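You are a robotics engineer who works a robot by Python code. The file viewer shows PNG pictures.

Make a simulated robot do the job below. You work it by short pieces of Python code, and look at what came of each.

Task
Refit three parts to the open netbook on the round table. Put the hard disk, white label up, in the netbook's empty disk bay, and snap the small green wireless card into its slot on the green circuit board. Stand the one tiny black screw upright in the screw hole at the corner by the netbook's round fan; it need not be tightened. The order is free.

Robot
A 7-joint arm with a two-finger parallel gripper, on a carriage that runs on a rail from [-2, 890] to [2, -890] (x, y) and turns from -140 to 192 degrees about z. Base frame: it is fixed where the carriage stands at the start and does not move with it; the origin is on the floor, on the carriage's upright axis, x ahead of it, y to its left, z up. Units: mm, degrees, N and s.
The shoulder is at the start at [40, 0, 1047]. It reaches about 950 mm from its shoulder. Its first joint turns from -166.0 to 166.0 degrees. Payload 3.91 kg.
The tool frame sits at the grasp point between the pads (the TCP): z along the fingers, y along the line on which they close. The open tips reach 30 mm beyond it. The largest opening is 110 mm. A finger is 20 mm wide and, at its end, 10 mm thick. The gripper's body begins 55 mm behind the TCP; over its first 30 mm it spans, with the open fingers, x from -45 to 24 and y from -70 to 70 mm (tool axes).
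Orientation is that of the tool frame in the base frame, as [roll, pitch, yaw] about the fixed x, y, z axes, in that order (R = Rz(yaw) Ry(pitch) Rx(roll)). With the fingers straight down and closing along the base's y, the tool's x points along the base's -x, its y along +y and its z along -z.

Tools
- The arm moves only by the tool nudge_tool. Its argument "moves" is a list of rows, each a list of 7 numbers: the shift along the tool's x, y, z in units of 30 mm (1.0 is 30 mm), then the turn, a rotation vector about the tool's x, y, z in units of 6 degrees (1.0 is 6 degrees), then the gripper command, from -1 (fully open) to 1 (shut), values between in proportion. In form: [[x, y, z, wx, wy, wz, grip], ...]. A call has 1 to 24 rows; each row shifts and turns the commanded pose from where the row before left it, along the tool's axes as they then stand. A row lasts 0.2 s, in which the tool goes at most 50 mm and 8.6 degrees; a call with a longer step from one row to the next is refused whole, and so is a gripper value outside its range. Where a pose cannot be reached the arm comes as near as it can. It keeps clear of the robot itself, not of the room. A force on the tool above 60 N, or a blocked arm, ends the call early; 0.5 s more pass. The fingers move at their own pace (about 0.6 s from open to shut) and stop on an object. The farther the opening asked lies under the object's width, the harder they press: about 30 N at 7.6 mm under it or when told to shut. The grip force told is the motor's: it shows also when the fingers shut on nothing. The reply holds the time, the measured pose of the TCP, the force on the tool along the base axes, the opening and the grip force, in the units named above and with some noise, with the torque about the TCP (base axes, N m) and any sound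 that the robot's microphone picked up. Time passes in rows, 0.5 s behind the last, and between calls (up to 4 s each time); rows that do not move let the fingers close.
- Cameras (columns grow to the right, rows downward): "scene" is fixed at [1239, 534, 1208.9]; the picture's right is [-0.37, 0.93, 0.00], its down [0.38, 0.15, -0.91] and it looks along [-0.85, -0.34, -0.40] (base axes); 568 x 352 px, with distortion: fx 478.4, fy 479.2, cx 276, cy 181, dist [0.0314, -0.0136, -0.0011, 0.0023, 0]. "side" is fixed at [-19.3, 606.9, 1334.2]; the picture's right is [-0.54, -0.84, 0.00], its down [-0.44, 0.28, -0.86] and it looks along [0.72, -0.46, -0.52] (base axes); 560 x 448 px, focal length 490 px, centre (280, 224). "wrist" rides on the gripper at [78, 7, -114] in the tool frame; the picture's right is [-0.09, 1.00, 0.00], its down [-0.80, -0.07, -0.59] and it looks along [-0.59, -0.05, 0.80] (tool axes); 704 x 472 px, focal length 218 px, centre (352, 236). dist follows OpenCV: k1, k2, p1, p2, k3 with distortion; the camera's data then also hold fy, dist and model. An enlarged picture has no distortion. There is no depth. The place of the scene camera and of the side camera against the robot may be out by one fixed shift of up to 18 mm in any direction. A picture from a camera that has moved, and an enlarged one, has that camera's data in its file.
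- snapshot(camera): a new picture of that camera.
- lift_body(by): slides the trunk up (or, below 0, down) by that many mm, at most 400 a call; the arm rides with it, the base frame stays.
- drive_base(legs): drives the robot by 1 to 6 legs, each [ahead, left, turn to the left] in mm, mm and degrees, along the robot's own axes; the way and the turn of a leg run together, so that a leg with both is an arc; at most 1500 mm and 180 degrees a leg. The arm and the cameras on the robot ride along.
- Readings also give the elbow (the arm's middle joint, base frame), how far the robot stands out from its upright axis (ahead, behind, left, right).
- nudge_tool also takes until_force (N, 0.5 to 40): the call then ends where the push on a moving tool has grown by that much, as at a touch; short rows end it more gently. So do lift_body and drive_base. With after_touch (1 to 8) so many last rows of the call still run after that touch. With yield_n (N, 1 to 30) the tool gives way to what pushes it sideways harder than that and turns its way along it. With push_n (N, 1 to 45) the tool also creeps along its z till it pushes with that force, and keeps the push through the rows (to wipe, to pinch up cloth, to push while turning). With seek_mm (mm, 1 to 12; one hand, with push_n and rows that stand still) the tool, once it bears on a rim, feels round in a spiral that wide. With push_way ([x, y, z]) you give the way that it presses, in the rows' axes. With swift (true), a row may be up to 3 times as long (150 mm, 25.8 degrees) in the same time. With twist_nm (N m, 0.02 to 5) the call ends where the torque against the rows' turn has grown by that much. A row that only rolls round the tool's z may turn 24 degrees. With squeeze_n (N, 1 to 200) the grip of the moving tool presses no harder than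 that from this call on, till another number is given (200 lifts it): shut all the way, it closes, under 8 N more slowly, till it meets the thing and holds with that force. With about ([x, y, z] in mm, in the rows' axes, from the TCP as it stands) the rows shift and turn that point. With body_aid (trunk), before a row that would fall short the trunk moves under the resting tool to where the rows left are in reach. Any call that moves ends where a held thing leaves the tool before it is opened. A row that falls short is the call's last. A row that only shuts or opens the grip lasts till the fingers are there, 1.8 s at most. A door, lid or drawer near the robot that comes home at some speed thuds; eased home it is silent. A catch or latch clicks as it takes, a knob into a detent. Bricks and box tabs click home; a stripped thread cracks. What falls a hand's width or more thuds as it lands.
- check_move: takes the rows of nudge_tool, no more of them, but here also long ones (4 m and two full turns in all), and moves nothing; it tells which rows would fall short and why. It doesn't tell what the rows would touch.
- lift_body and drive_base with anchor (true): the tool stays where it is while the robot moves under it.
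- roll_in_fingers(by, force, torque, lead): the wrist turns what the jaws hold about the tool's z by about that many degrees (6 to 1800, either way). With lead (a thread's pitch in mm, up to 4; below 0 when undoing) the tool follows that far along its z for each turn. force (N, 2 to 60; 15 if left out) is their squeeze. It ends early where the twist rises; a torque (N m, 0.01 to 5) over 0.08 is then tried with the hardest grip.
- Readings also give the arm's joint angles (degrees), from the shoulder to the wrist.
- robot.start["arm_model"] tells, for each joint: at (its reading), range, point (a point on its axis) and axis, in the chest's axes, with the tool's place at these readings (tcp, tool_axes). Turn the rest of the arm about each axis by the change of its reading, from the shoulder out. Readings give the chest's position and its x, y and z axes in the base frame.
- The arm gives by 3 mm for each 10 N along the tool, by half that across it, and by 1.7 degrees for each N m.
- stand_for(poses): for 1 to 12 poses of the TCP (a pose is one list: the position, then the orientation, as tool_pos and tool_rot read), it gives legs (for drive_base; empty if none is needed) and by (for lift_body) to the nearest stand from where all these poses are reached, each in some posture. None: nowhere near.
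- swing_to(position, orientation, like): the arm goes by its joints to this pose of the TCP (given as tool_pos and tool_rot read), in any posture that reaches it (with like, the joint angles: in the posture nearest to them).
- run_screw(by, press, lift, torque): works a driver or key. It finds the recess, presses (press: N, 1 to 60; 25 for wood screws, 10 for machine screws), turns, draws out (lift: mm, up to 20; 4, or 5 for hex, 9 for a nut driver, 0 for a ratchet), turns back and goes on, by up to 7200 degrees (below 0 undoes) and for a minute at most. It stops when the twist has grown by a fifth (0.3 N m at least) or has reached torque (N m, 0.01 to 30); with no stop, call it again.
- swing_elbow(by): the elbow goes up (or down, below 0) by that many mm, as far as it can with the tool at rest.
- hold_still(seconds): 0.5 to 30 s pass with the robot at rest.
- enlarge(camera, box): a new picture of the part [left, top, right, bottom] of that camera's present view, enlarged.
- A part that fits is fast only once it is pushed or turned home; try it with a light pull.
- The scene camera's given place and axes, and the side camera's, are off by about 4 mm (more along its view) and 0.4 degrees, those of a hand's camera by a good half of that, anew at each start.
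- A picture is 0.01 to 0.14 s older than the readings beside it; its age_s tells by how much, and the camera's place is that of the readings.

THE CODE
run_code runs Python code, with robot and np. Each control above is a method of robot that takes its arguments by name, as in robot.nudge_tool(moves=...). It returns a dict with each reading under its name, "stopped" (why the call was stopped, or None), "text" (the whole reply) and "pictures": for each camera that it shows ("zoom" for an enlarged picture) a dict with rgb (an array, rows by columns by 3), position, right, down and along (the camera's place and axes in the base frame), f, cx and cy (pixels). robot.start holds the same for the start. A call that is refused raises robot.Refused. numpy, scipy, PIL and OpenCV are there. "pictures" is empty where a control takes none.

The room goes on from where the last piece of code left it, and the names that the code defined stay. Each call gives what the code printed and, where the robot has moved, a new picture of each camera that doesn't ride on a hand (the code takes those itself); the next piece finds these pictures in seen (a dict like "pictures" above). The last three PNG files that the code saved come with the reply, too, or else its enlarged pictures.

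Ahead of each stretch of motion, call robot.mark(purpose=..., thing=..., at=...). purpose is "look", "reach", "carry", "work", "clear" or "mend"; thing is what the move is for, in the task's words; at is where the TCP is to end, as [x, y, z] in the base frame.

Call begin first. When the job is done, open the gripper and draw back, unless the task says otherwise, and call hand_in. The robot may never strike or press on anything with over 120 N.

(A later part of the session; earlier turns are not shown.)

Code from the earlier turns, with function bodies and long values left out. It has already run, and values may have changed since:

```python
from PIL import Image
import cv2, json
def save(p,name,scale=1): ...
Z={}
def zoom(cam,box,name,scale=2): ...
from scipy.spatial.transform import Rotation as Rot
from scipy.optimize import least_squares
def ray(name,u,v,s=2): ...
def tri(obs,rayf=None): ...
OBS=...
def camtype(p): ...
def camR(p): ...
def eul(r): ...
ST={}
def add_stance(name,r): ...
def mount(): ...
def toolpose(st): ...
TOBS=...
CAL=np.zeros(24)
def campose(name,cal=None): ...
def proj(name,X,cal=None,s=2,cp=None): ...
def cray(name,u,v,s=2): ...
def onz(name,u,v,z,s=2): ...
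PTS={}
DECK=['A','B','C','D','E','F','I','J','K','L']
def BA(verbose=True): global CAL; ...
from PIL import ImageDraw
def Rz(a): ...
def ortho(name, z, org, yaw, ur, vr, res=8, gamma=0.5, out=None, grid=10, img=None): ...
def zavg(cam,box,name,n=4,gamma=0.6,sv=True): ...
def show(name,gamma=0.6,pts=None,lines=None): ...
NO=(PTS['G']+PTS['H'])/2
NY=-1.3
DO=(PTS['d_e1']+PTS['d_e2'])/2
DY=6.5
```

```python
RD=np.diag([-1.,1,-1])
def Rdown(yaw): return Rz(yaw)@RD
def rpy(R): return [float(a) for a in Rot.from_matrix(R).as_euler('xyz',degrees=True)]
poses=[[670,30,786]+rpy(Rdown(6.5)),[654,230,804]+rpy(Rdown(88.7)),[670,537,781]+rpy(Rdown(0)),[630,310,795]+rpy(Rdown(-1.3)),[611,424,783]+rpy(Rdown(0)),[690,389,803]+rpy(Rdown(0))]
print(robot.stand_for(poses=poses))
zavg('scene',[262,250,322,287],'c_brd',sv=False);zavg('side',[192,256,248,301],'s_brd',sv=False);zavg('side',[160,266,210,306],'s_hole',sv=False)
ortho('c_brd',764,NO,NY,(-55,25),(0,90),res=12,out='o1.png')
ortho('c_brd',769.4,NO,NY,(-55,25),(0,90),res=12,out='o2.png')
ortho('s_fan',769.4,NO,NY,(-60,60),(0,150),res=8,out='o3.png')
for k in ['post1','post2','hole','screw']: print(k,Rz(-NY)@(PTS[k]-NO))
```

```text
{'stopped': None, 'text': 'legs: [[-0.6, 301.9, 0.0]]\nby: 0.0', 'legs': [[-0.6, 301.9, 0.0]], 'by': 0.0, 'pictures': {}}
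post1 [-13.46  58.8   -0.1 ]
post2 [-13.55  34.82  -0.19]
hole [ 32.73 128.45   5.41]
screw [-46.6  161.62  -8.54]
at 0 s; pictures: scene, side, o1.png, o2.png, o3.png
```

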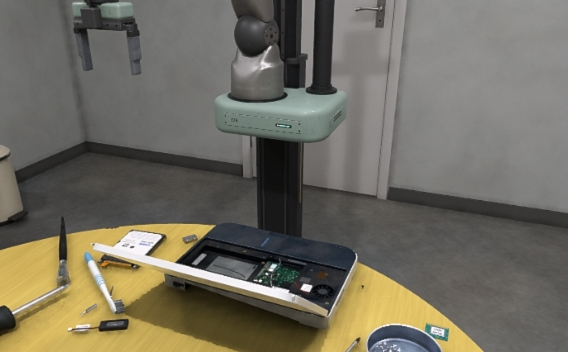

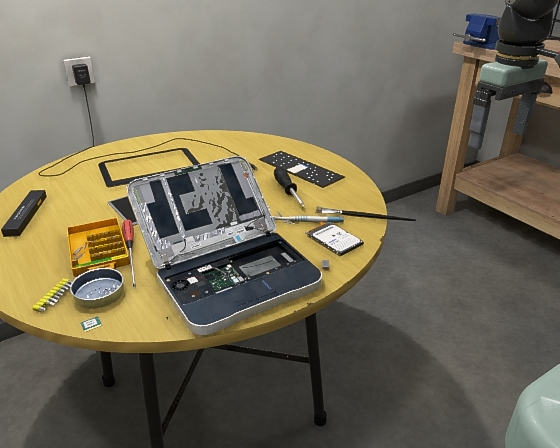

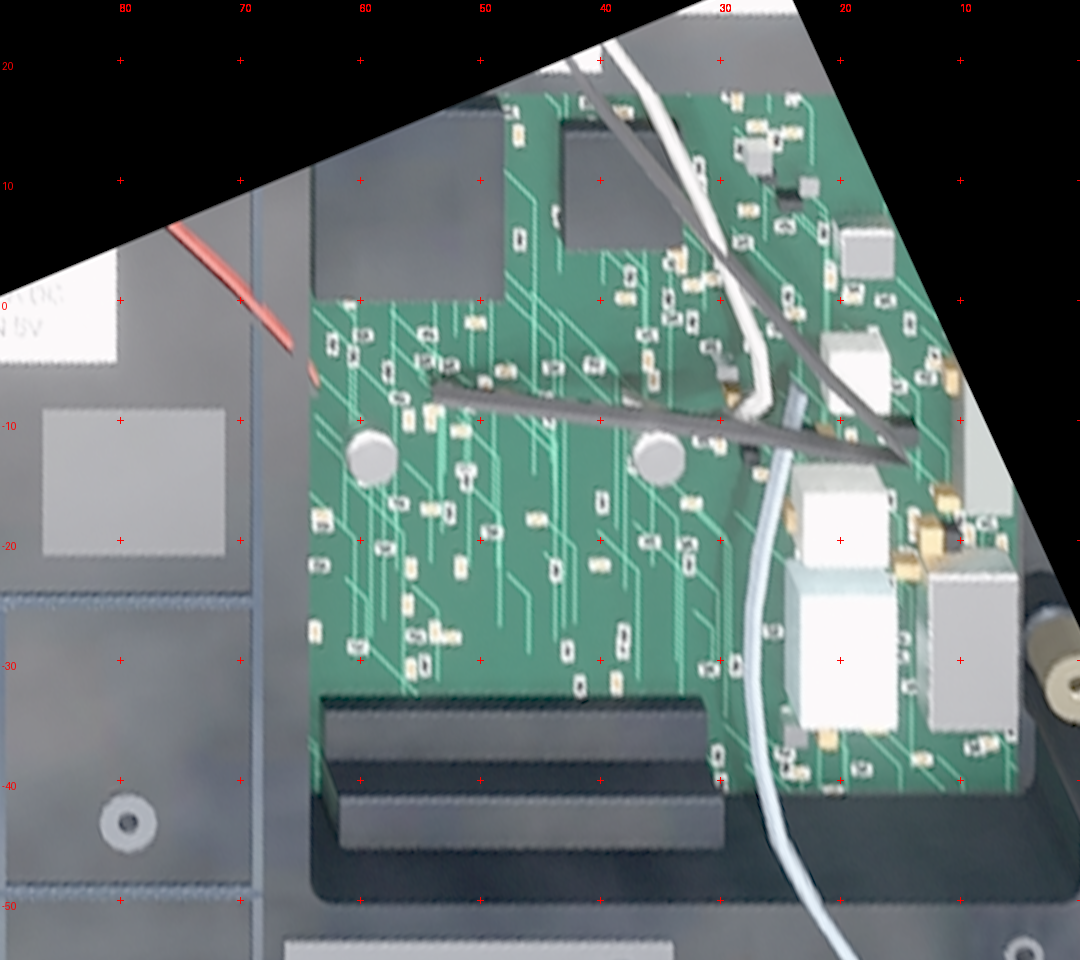

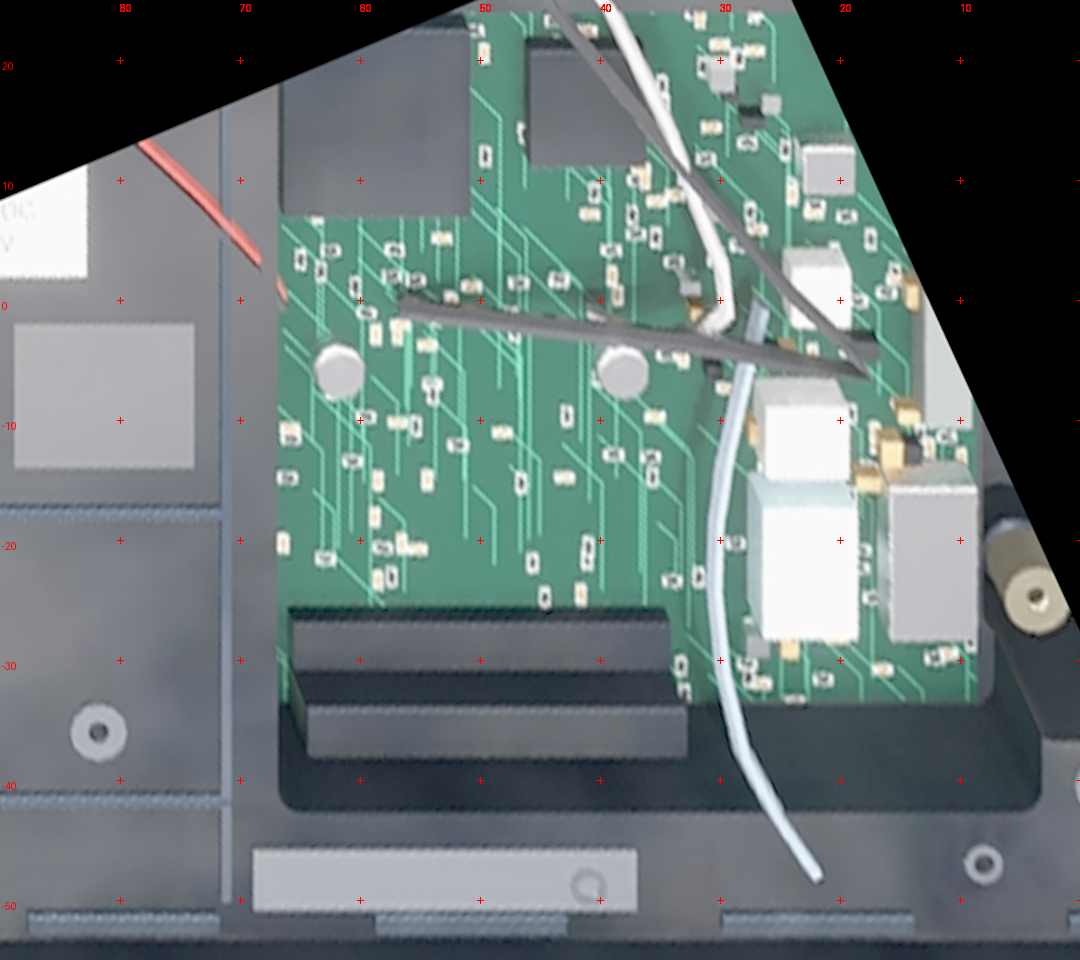

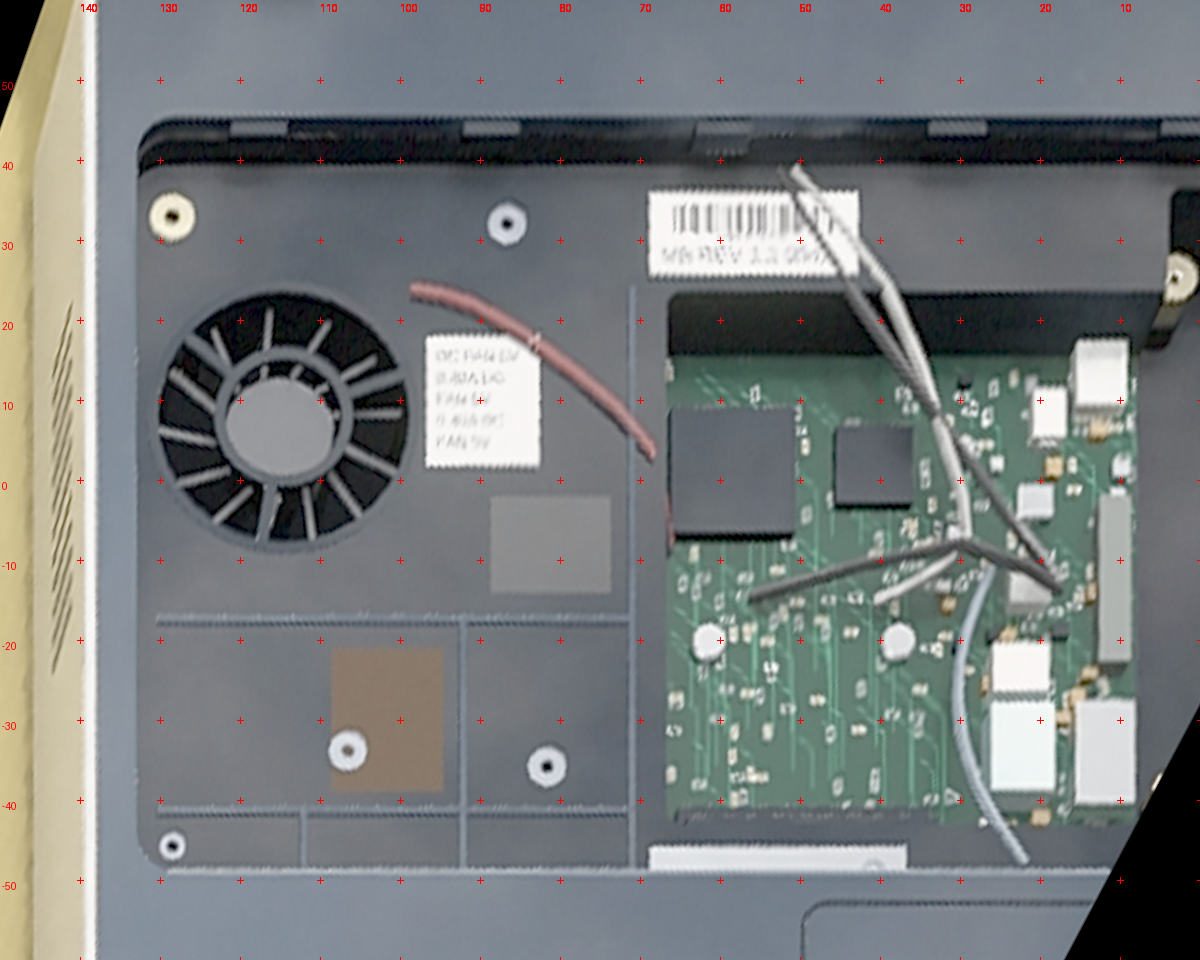

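```python
OBS['sh1']=[('s_card',373,419),('c_card',696,467)];OBS['sh2']=[('s_card',610,335),('c_card',429,403)]
OBS['sh3']=[('s_card',661,441),('c_card',449,277)];OBS['sh4']=[('s_card',419,531),('c_card',711,338)]
for k in ['sh1','sh2','sh3','sh4']: print(k,tri(OBS[k],cray))
zavg('scene',[340,272,388,302],'c_screw',n=6,sv=False);zavg('side',[152,306,182,330],'s_screw',n=6,sv=False)
zavg('scene',[305,277,350,305],'c_hole',n=6,sv=False)
def rd(r):
    global LAST
    LAST=r
    print(r['text'])
robot.mark(purpose='reach',thing='hard disk',at=[672,31,787])
r=robot.drive_base(legs=[[-0.6,302,0]]);rd(r)
p=add_stance('1',r);save(p,'w1.png',2)
```

```text
sh1 (array([679.14, 548.2 , 753.57]), array([0.02, 0.02]))
sh2 (array([679.04, 528.68, 753.35]), array([0.03, 0.03]))
sh3 (array([663.62, 528.66, 753.31]), array([0.03, 0.03]))
sh4 (array([663.52, 548.31, 753.41]), array([0.04, 0.04]))
clock: 2.2
tool_pos: [438.5, 153.9, 1041.2]
tool_rot: [-180.0, 0.1, 179.8]
wrist_force: [-0.3, 0.2, 0.3]
wrist_torque: [0.01, 0.01, 0.01]
grip_width: 109.9
grasp_force: 0.1
joint angles: [21.0, 10.3, 1.2, 113.4, -0.3, 56.3, -19.7]
elbow: [136.9, 262.2, 1408.5]
trunk travel left (down, up): [-492.0, 98.0]
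robot x, y, heading: [-2.0, 296.7, -0.3]
stands out: [494.0, 209.0, 801.0, 1399.0]
chest position: [-0.7, 299.4, 1046.1]
chest axes: [[1.0, -0.0015, 0.0001], [0.0015, 1.0, -0.0001], [-0.0001, 0.0001, 1.0]]
mount [  76.82    5.63 -112.53] [-27.49 -30.13  91.38]
at 2 s; pictures: scene, side, w1.png
```

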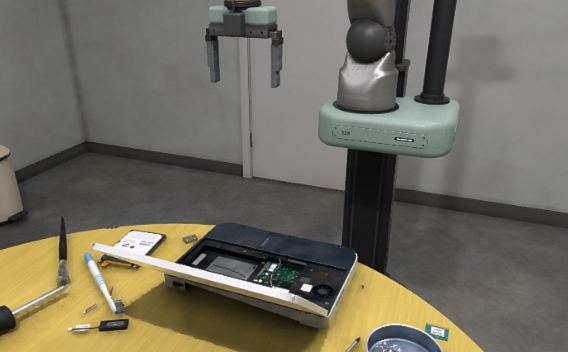

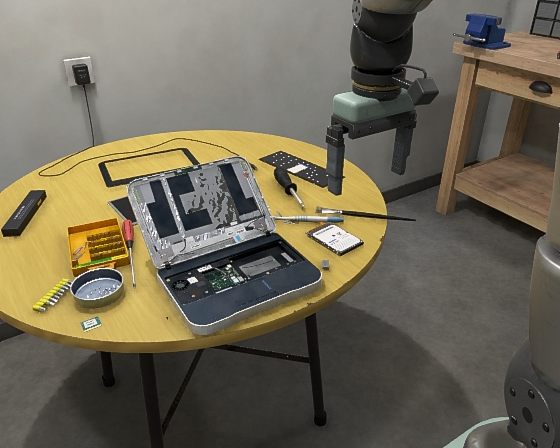

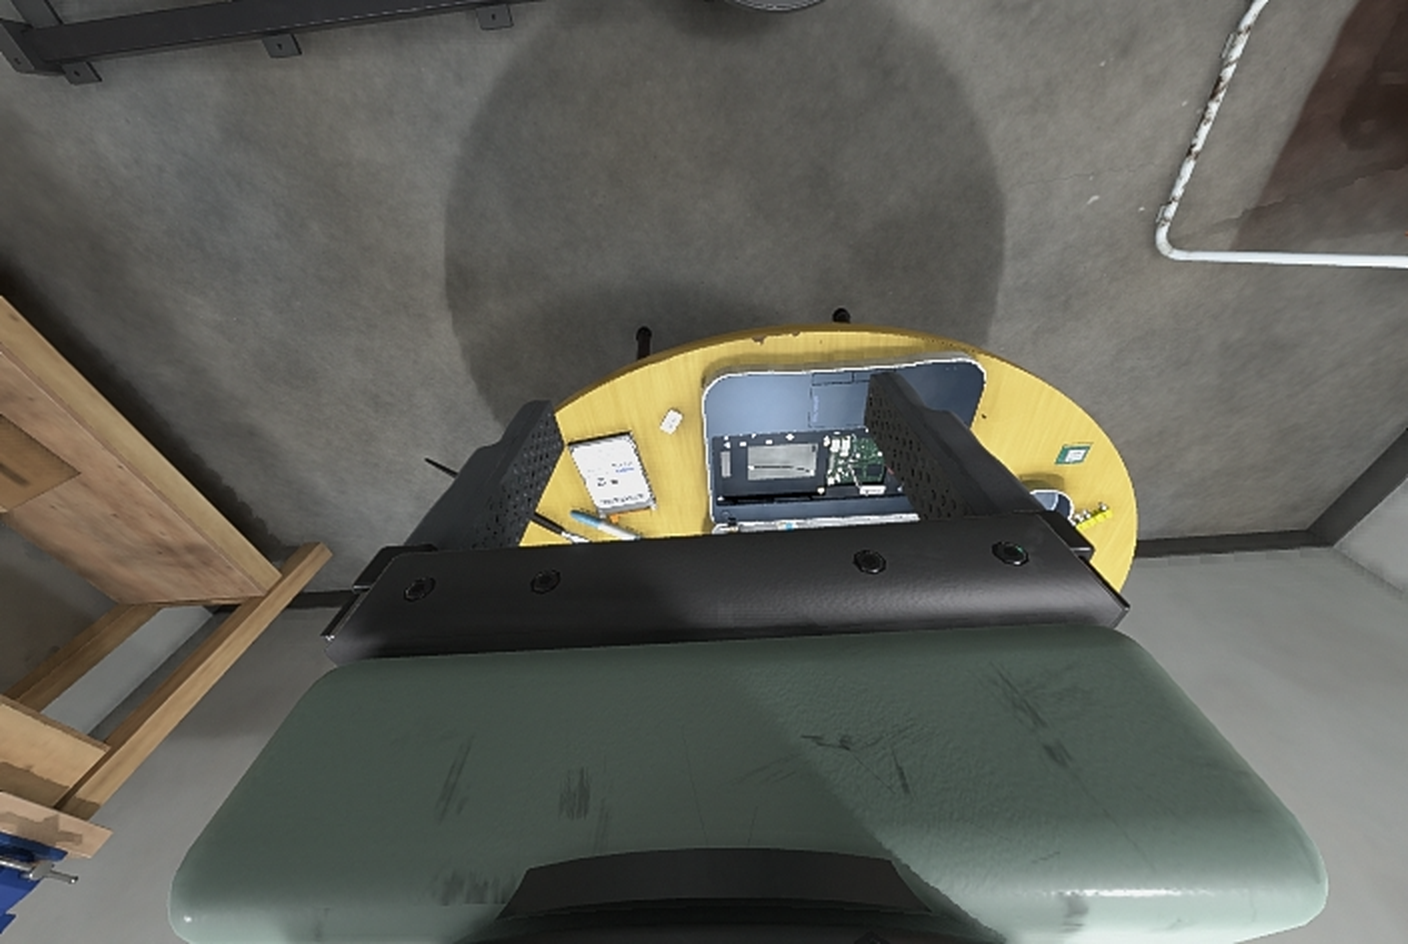

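```python
print(ST['0']['cpos'],ST['1']['cpos'],Rot.from_matrix(ST['1']['cR']@ST['0']['cR'].T).as_rotvec(degrees=True))
zavg('wrist',[335,195,452,273],'w1_bay',gamma=.8);zavg('wrist',[255,195,372,273],'w1_disk',gamma=.8);zavg('wrist',[460,180,577,258],'w1_card',gamma=.8)
```

```text
[ 362.3 -137.9 1153. ] [ 361.5  159.8 1153.6] [-0.13 -0.02 -0.11]
at 2 s; pictures: w1_bay.png, w1_disk.png, w1_card.png
```

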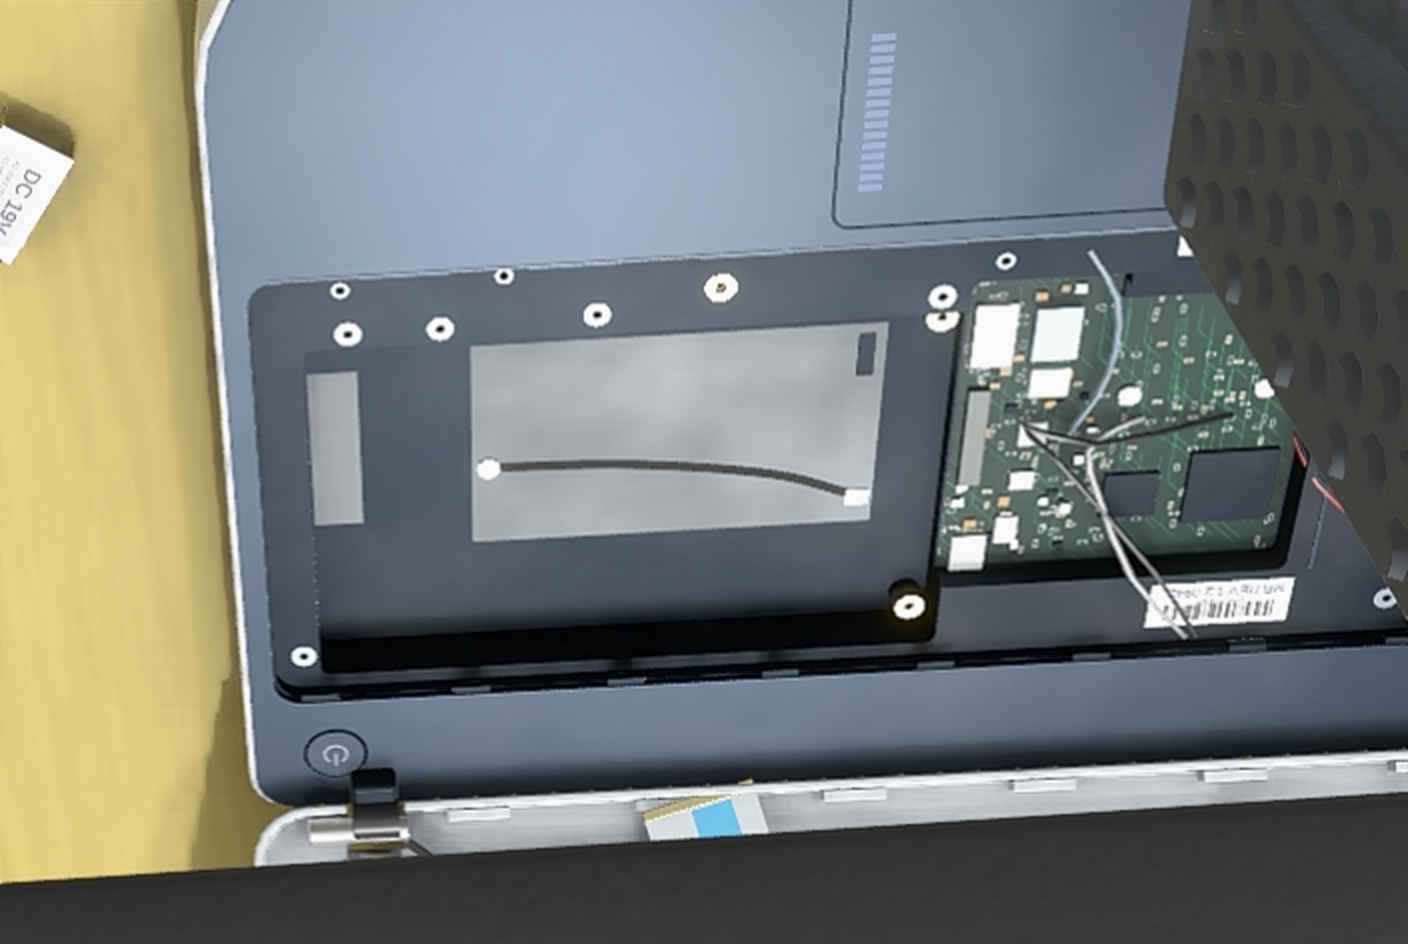

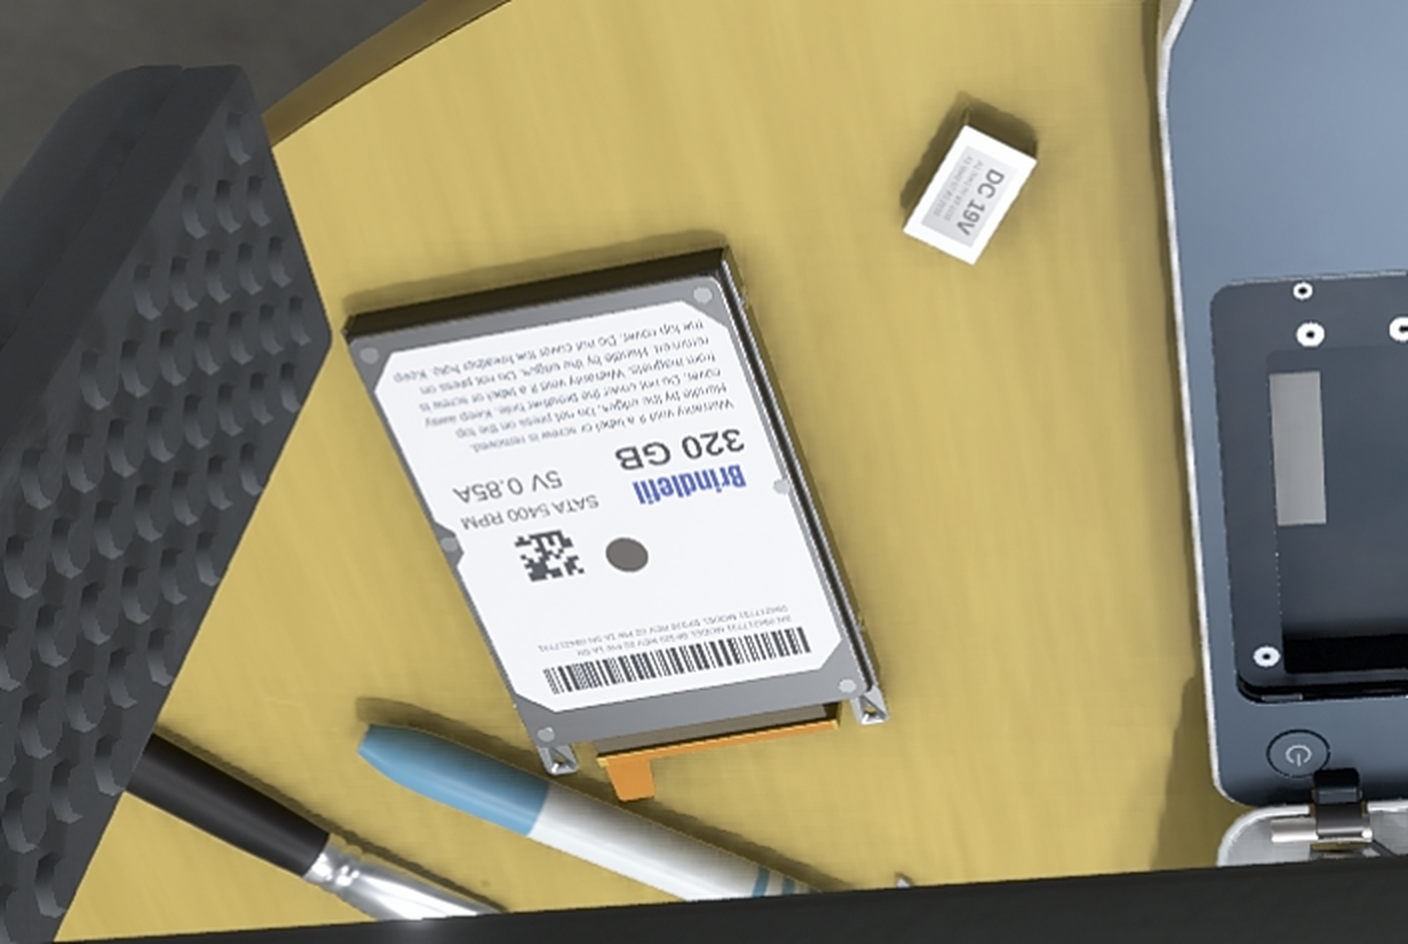

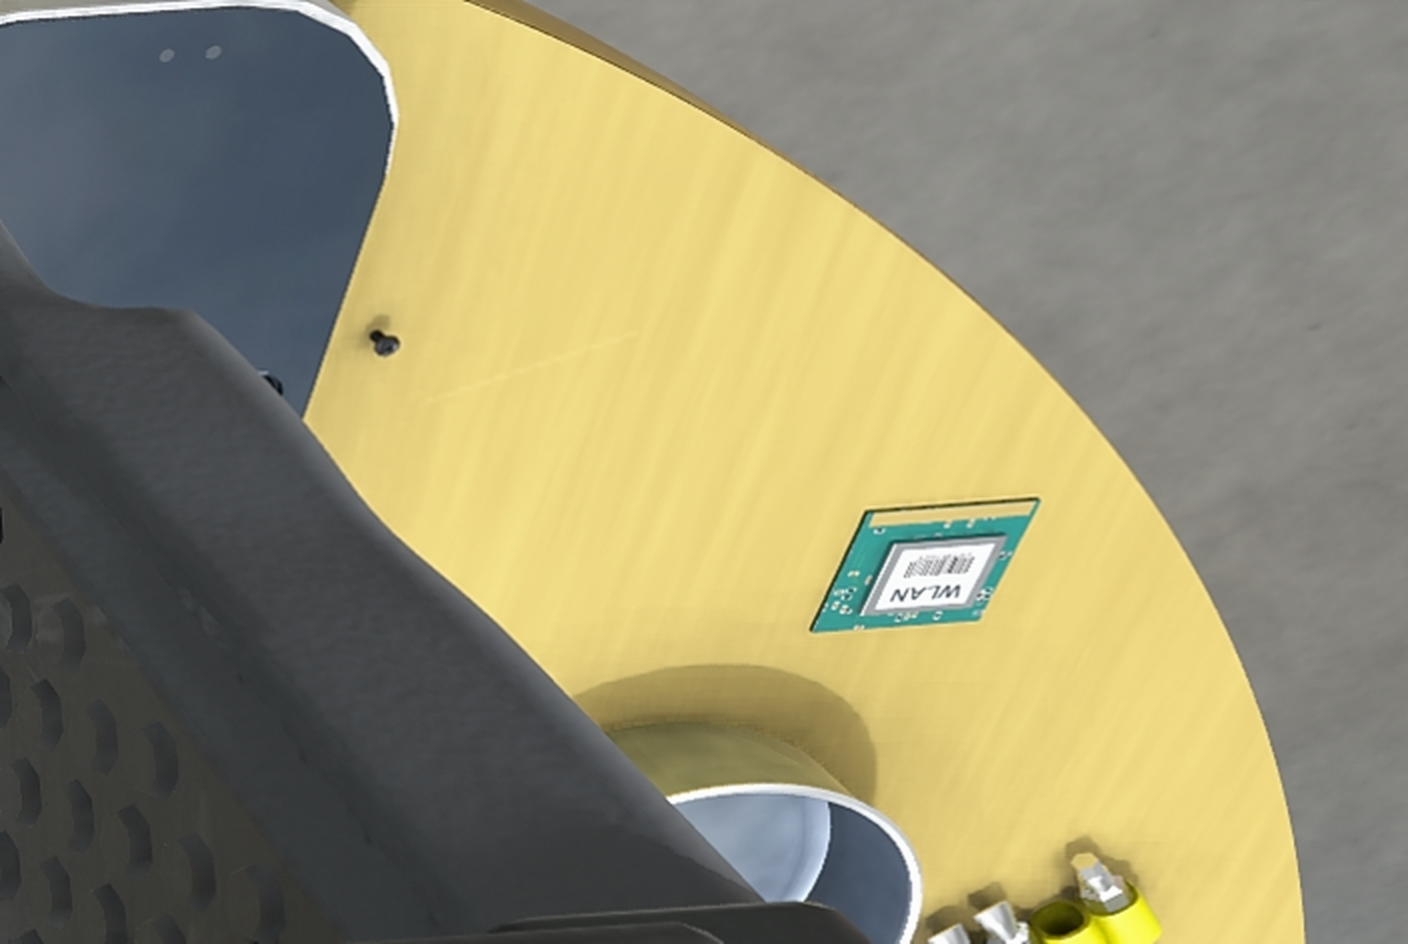

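```python
zavg('scene',[198,38,293,97],'c_f1');zavg('side',[320,130,413,204],'s_f1');show('s_hole')
```

```text
at 2 s; pictures: c_f1.png, s_f1.png, s_hole.png
```

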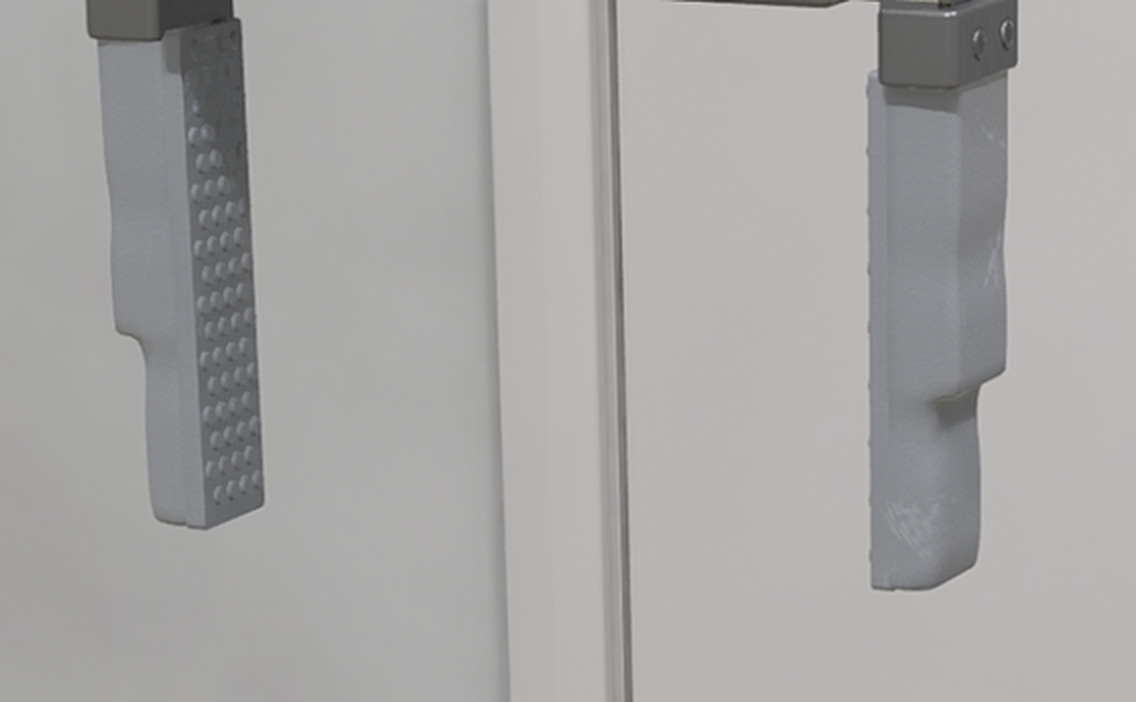

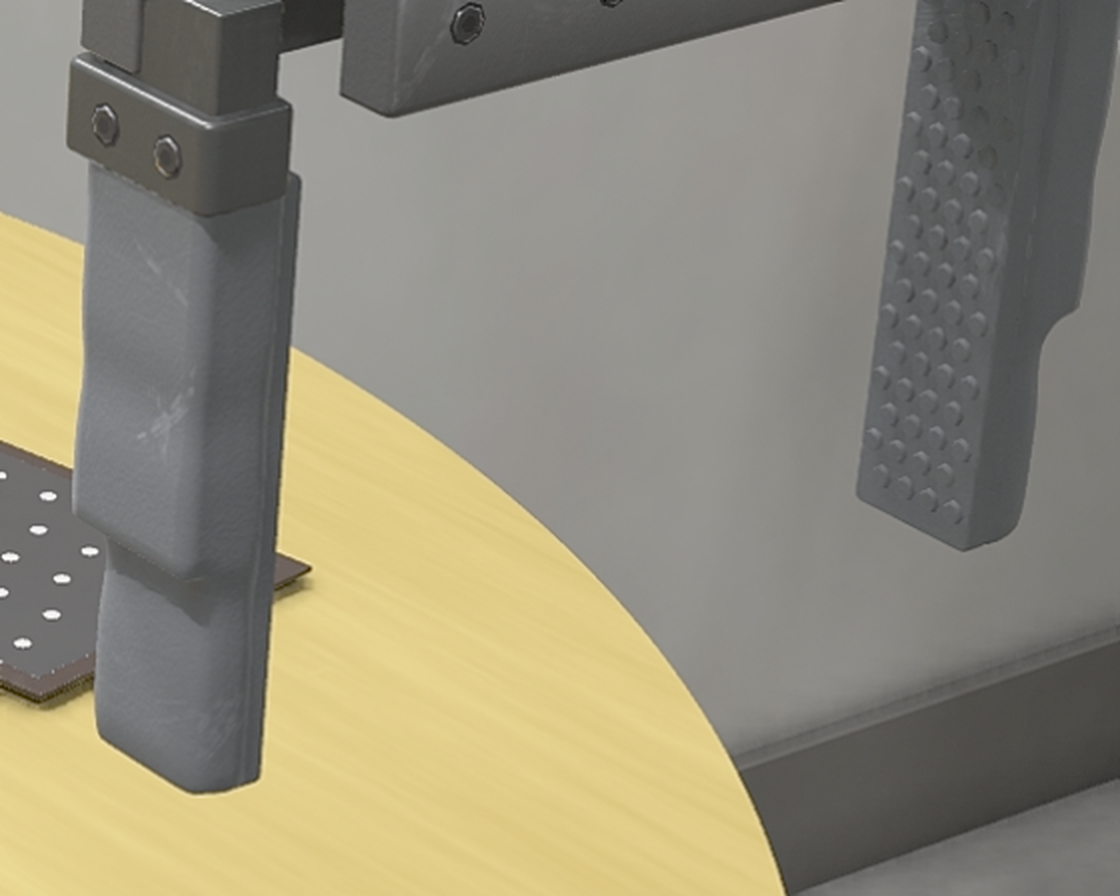

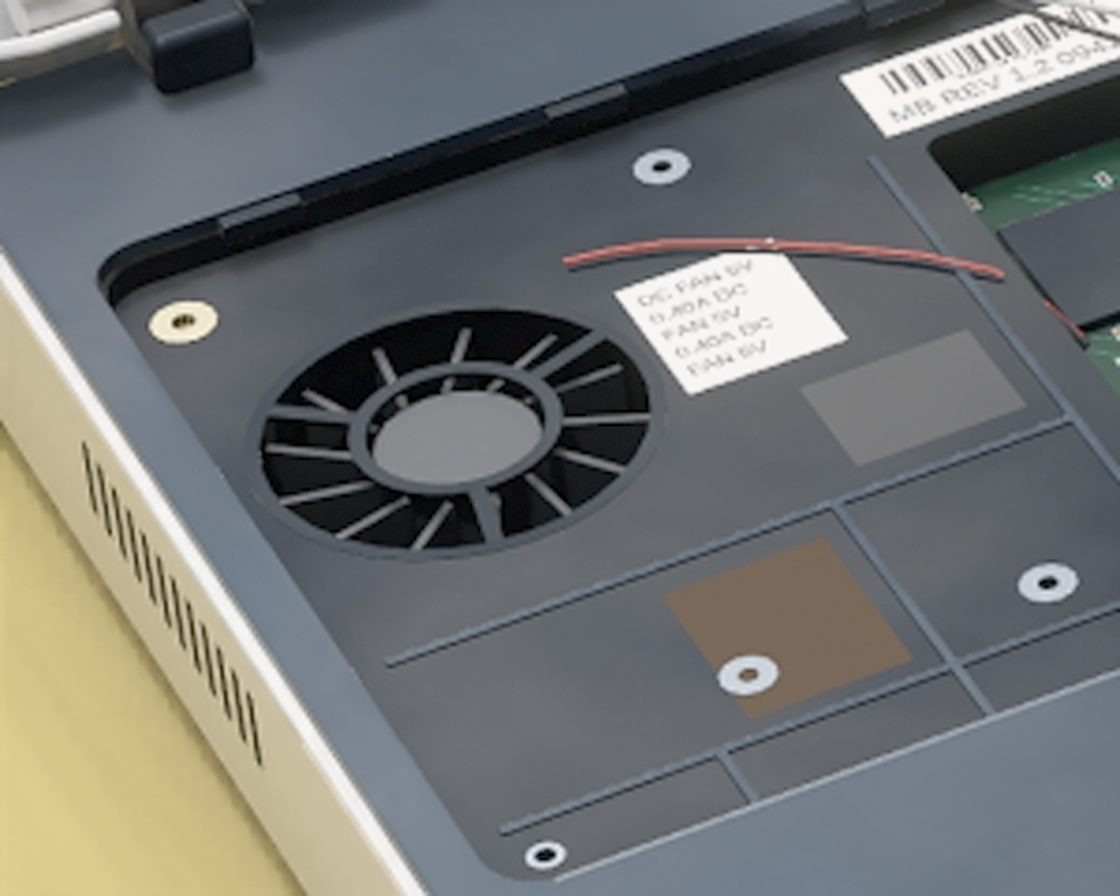

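```python
def addobs(n,d):
    for k,(u,v) in d.items():
        OBS[k]=[o for o in OBS.get(k,[]) if o[0]!=n]+[(n,u,v)]
addobs('w1_bay',dict(A=(721,287.5),B=(597,315),C=(440,329),D=(347,334),E=(942,296),F=(1006,261),H=(908,606),M=(303,656),I=(1386,598),post2=(1130,396),N=(340,290.5),O=(504,276),f1=(472,541),f2=(869,519),f3=(888,322)))
addobs('s_bay',dict(M=(751,130.5),f1=(635,292),f2=(232,432)));addobs('c_bay',dict(N=(326,85),O=(499,121),f1=(243,411),f3=(873,362)));addobs('w_nb',dict(N=(182,370),O=(297,360),f1=(160,548),f2=(449,533)))
addobs('w1_disk',dict(d_dot=(627,554),d_s1=(703,295),d_s2=(369,355),d_s3=(546,734),d_e1=(871,711),d_e2=(561,762)))
addobs('w1_card',dict(k1=(1040,500),k2=(866,513),k3=(978,620),k4=(812,632),screw=(387,345),sh3=(894,544),sh4=(1006,536),sh1=(970,607),sh2=(862,614)))
addobs('s_hole',dict(hole=(183,321.5),I=(661,166),J=(748,675),K=(1047.5,582.5),L=(545,855)))
TOBS+=[('c_f1','1',(-1,-1),205,530),('c_f1','1',(1,-1),265,504),('c_f1','1',(-1,1),872,589),('s_f1','1',(-1,-1),856,496),('s_f1','1',(1,-1),964,551),('s_f1','1',(1,1),260,780)]
MT0=np.array([78,7,-113.7]);MR0=mount()[1]
PST={}
def stance_of(name):
    p=Z[name]
    for k,s in ST.items():
        if np.allclose(s['cpos'],p['position'],atol=.01): return k
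    raise KeyError(name)
CAL=np.r_[CAL[:24],np.zeros(6)]; CAL[12:15]-=[0,0,0]
SP={}
def rv(v): return Rot.from_rotvec(v,degrees=True).as_matrix()
def toolpose(st,sp=None):
    d=(SP if sp is None else sp).get(st,np.zeros(6));s=ST[st]
    return s['pos']+d[:3],rv(d[3:])@s['R']
def campose(name,cal=None,sp=None):
    cal=CAL if cal is None else cal
    p=Z[name]
    if '_R' not in p: p['_R']=camR(p); p['_t']=camtype(p)
    t=p['_t']
    if t=='wrist':
        if '_s' not in p: p['_s']=stance_of(name)
        c,R=toolpose(p['_s'],sp)
        return c+R@(MT0+MR0@cal[12:15]),R@MR0@rv(cal[15:18])
    i={'scene':0,'side':6}[t];R=p['_R']
    return np.array(p['position'],float)+R@cal[i:i+3]+cal[18:21],R@rv(cal[i+3:i+6])
def fpt(st,sx,sy,cal=None,sp=None):
    cal=CAL if cal is None else cal
    t,R=toolpose(st,sp);return t+R@np.array([sx*cal[21],sy*(ST[st]['w']/2+cal[22]),cal[23]])
DECK+=['M','N','O']
def BA(verbose=True,thr=4):
    global CAL
    keys=[k for k in OBS if len(OBS[k])>=2];sts=list(ST)
    x0=np.concatenate([CAL]+[SP.get(s,np.zeros(6)) for s in sts]+[tri(OBS[k],cray)[0] for k in keys])
    n0=30+6*len(sts)
    byn={}
    for i,k in enumerate(keys):
        for n,u,v in OBS[k]: byn.setdefault(n,[]).append((i,u,v))
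    byn={n:(np.array([a[0] for a in l]),np.array([a[1:] for a in l],float)) for n,l in byn.items()}
    names=set(byn)|set(o[0] for o in TOBS)
    di=[keys.index(k) for k in DECK]
    def res(x,lab=None):
        cal=x[:30];sp={s:x[30+6*i:36+6*i] for i,s in enumerate(sts)};P=x[n0:].reshape(-1,3);out=[]
        cps={n:campose(n,cal,sp) for n in names}
        for n,(ii,uv) in byn.items():
            e=proj(n,P[ii],cp=cps[n])-uv;out.append(e.ravel()/1.2)
            if lab is not None: lab+=[(keys[i],n,ee) for i,ee in zip(ii,e)]
        for n,st,(sx,sy),u,v in TOBS:
            e=(proj(n,fpt(st,sx,sy,cal,sp),cp=cps[n])-[u,v]);out.append(e/2.)
            if lab is not None: lab.append(((sx,sy),n,e))
        for s in sts:
            t,R=toolpose(s,sp);S=ST[s]
            out.append(sp[s]/[.7,.7,.7,.1,.1,.1])
            out.append((t+R@(MT0+cal[24:27])-S['cpos'])/.7)
            out.append(Rot.from_matrix(S['cR'].T@R@MR0@rv(cal[27:30])).as_rotvec(degrees=True)/.1)
        sig=np.array([3,3,5,.3,.3,.3]*2+[2,2,3,.2,.2,.2]+[9,9,9]+[.5,.5,.3]+[.3]*3+[.1]*3)
        out.append((cal-np.r_[np.zeros(21),10,.6,30,np.zeros(6)])/sig)
        dz=P[di,2];out.append((dz-dz.mean())/0.1)
        return np.concatenate(out)
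    s=least_squares(res,x0,method='lm');CAL=s.x[:30]
    cov=np.linalg.inv(s.jac.T@s.jac);sd=np.sqrt(np.diag(cov))
    for i,k in enumerate(sts): SP[k]=s.x[30+6*i:36+6*i];print('st',k,toolpose(k)[0],SP[k],sd[30+6*i:33+6*i])
    for i,k in enumerate(keys):
        PTS[k]=s.x[n0+3*i:n0+3+3*i]
        if verbose is True or (verbose and k in verbose): print(k,PTS[k],sd[n0+3*i:n0+3+3*i])
    lab=[];res(s.x,lab);print('cost',s.cost,'n',len(lab));print(CAL)
    for l in lab:
        if np.linalg.norm(l[2])>thr: print(l)
BA(thr=3)
```

```text
st 0 [ 440.14 -145.32 1040.46] [-0.56  0.48 -0.24 -0.03  0.    0.03] [0.42 0.49 0.39]
st 1 [ 439.48  153.18 1040.43] [ 0.98 -0.72 -0.77 -0.02  0.02  0.05] [0.42 0.49 0.39]
A [608.01 224.56 768.46] [0.71 0.66 0.76]
B [611.58 203.41 768.46] [0.71 0.64 0.76]
C [611.97 176.39 768.44] [0.7  0.6  0.76]
D [611.59 160.36 768.46] [0.69 0.58 0.76]
E [613.31 262.36 768.48] [0.74 0.72 0.76]
F [607.13 272.56 768.47] [0.73 0.74 0.76]
G [621.66 264.28 763.11] [0.79 0.75 0.79]
H [686.19 262.61 762.88] [0.86 0.76 0.83]
hole [689.62 391.65 768.46] [0.9  0.97 0.8 ]
I [687.72 349.71 768.51] [0.88 0.89 0.78]
J [622.27 371.11 768.44] [0.8  0.91 0.76]
K [619.76 346.19 768.46] [0.78 0.86 0.76]
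L [610.71 393.38 768.48] [0.8  0.95 0.76]
d_dot [654.94  29.33 759.3 ] [0.73 0.51 0.8 ]
d_s1 [599.68  54.9  759.05] [0.67 0.5  0.77]
d_s2 [606.69  -6.75 759.15] [0.67 0.5  0.78]
d_s3 [697.98   3.71 759.08] [0.8  0.54 0.83]
d_e1 [700.79  68.18 755.63] [0.81 0.56 0.83]
d_e2 [708.36   3.85 756.09] [0.82 0.55 0.84]
k1 [656.28 555.51 750.82] [0.98 1.27 0.82]
k2 [656.4  525.59 750.63] [0.96 1.21 0.82]
k3 [683.06 555.66 750.9 ] [1.01 1.28 0.84]
k4 [683.01 525.76 750.87] [0.99 1.22 0.84]
screw [610.72 426.62 754.5 ] [0.83 1.01 0.79]
screw_b [610.9  426.72 749.85] [0.83 1.01 0.79]
lidL [850.26 397.2  896.27] [1.22 1.06 0.84]
lidR [844.82 134.93 896.54] [1.09 0.76 0.85]
post1 [641.72 322.76 762.95] [0.81 0.83 0.78]
post2 [641.16 298.73 762.9 ] [0.79 0.79 0.78]
sh1 [678.5  551.39 752.47] [1.   1.27 0.83]
sh2 [678.39 531.85 752.3 ] [0.99 1.23 0.83]
sh3 [662.92 531.8  752.23] [0.97 1.23 0.82]
sh4 [662.84 551.48 752.31] [0.98 1.27 0.82]
M [683.31 147.82 768.46] [0.86 0.62 0.76]
N [602.64 159.61 768.46] [0.69 0.58 0.76]
O [602.29 187.65 768.45] [0.7  0.61 0.76]
f1 [666.82 181.2  757.95] [0.78 0.63 0.8 ]
f2 [666.44 255.75 760.32] [0.83 0.74 0.82]
f3 [624.64 256.19 757.97] [0.77 0.72 0.79]
cost 66.18833832171045 n 146
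[-1.12  0.9   0.96  0.02 -0.25  0.06  0.13  0.65 -4.55 -0.15  0.15  0.29 -2.18 -0.14  4.8   0.08 -0.01  0.19 -9.73 -1.79 -6.02  9.62  0.96 29.95 -0.07 -0.05
  0.19 -0.01 -0.    0.03]
('f2', 's_bay', array([ 1.4 , -2.82]))
('f2', 'w_nb', array([-4.94, -1.73]))
('f2', 'w1_bay', array([ 5.76, -1.28]))
('k3', 'w_card', array([-3.56, -0.93]))
((1, -1), 's_f0', array([-3.38,  0.88]))
((-1, 1), 'w_fr', array([-0.61,  3.  ]))
at 2 s; pictures: none, as the robot has not moved
```

```python
del OBS['f2']
from scipy.spatial.transform import Slerp
from scipy.interpolate import BPoly
def gw(w): return float(np.clip(1-w/55,-1,1))
def rows_from(poses,grips):
    rows=[]
    for (p0,R0),(p1,R1),g in zip(poses[:-1],poses[1:],grips):
        rows.append([float(a) for a in np.r_[R0.T@(p1-p0)/30,Rot.from_matrix(R0.T@R1).as_rotvec(degrees=True)/6,g]])
    return rows
def curve(P0,R0,ctrl,P1,R1,n,g0,g1=None,rot=(0,1),ease=True):
    g1=g0 if g1 is None else g1
    C=np.array([P0]+list(ctrl)+[P1],float);B=BPoly(C[:,None,:],[0,1])
    tt=np.linspace(0,1,400);pp=B(tt);L=np.r_[0,np.cumsum(np.linalg.norm(np.diff(pp,axis=0),axis=1))]+tt*1e-6
    s=np.linspace(0,1,n+1)
    if ease: s=0.25*s+0.75*(3*s**2-2*s**3)
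    P=B(np.interp(s*L[-1],L,tt));sl=Slerp([0,1],Rot.from_matrix([R0,R1]))
    Rs=sl(np.clip((s-rot[0])/(rot[1]-rot[0]),0,1)).as_matrix()
    rows=rows_from(list(zip(P,Rs)),[g1]*n)
    a=np.array(rows);print('max step',np.linalg.norm(a[:,:3],axis=1).max()*30,np.linalg.norm(a[:,3:6],axis=1).max()*6)
    global PATH;PATH=(P,Rs)
    return rows
DC=(PTS['d_s1']+PTS['d_s3'])/2
d=PTS['d_s3']-PTS['d_s2'];DY=np.degrees(np.arctan2(d[1],d[0]));DO=(PTS['d_e1']+PTS['d_e2'])/2
print(DC,DY,Rz(-DY)@(DC-DO))
for uv in [(360,738),(372,724),(450,742),(549,784)]: print(Rz(-DY)@(onz('w1_disk',*uv,755)-DO))
G=DC+Rz(DY)@[30,0,0];G[2]=759.15-4.2+30;RG=Rdown(DY);print(G)
P0,R0=toolpose('1');PRE=G+[0,0,30]
rows=curve(P0,R0,[PRE+[0,0,110]],PRE,RG,11,-1,gw(84))
print(robot.check_move(moves=rows)['text'])
```

```text
[648.83  29.31 759.06] 6.53888857239383 [-56.15  -0.32   3.2 ]
[-13.58 -70.25  -0.86]
[-16.6  -66.47  -0.86]
[ -8.86 -52.94  -0.86]
[  6.08 -37.35  -0.86]
[678.63  32.72 784.95]
max step 45.616279748524704 0.8339345879661095
every row is in reach
at 2 s; pictures: scene, side
```

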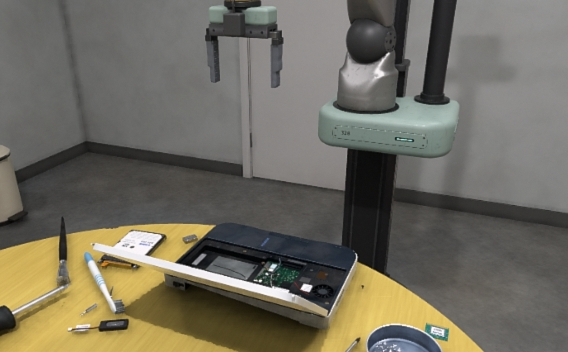

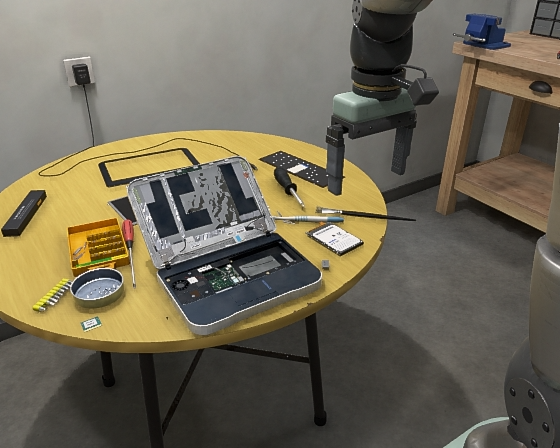

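```python
PRE=G+[0,0,20]
rows=curve(P0,R0,[PRE+[0,0,120]],PRE,RG,12,-1,gw(84))
robot.mark(purpose='reach',thing='hard disk',at=[float(a) for a in G])
r=robot.nudge_tool(moves=rows);rd(r);CMD=(PRE.copy(),RG.copy())
p=add_stance('2',r)
def boxaround(cam,X,w):
    n={'scene':'SCENE','side':'SIDE'}.get(cam,cam);u,v=proj(n,X,s=1);H,W=Z[n]['rgb'].shape[:2];h=w*H/W
    l=int(np.clip(u-w/2,0,W-w));t=int(np.clip(v-h/2,0,H-h));return [l,t,l+int(w),t+int(round(h))]
Z['SCENE']=dict(robot.start['pictures']['scene']);Z['SIDE']=dict(robot.start['pictures']['side'])
zavg('wrist',[250,90,490,251],'w2_disk',gamma=.8)
zavg('side',boxaround('side',PRE-[0,0,30],90),'s_f2')
zavg('wrist',[470,60,704,217],'w2_nb')
```

```text
max step 42.49628664666577 0.7603626416727258
clock: 5.1
tool_pos: [678.4, 33.0, 803.6]
tool_rot: [-179.7, -0.1, -173.5]
wrist_force: [0.0, 0.1, -0.6]
wrist_torque: [0.0, -0.01, 0.02]
grip_width: 83.9
grasp_force: 0.0
joint angles: [23.1, 66.7, 1.4, 54.4, -1.7, 59.0, -28.3]
elbow: [373.6, 158.7, 1164.0]
joints allow a turn about the tool's z of: [220.0, -160.0]
trunk travel left (down, up): [-492.0, 98.0]
robot x, y, heading: [2.5, 301.5, -0.2]
stands out: [734.0, 209.0, 801.0, 1400.0]
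chest position: [-1.4, 299.5, 1046.9]
chest axes: [[1.0, -0.0015, 0.0], [0.0015, 1.0, 0.0], [0.0, 0.0, 1.0]]
mount [  77.31    7.19 -113.3 ] [-27.77 -30.08  91.52]
at 5 s; pictures: scene, side, w2_disk.png, s_f2.png, w2_nb.png
```

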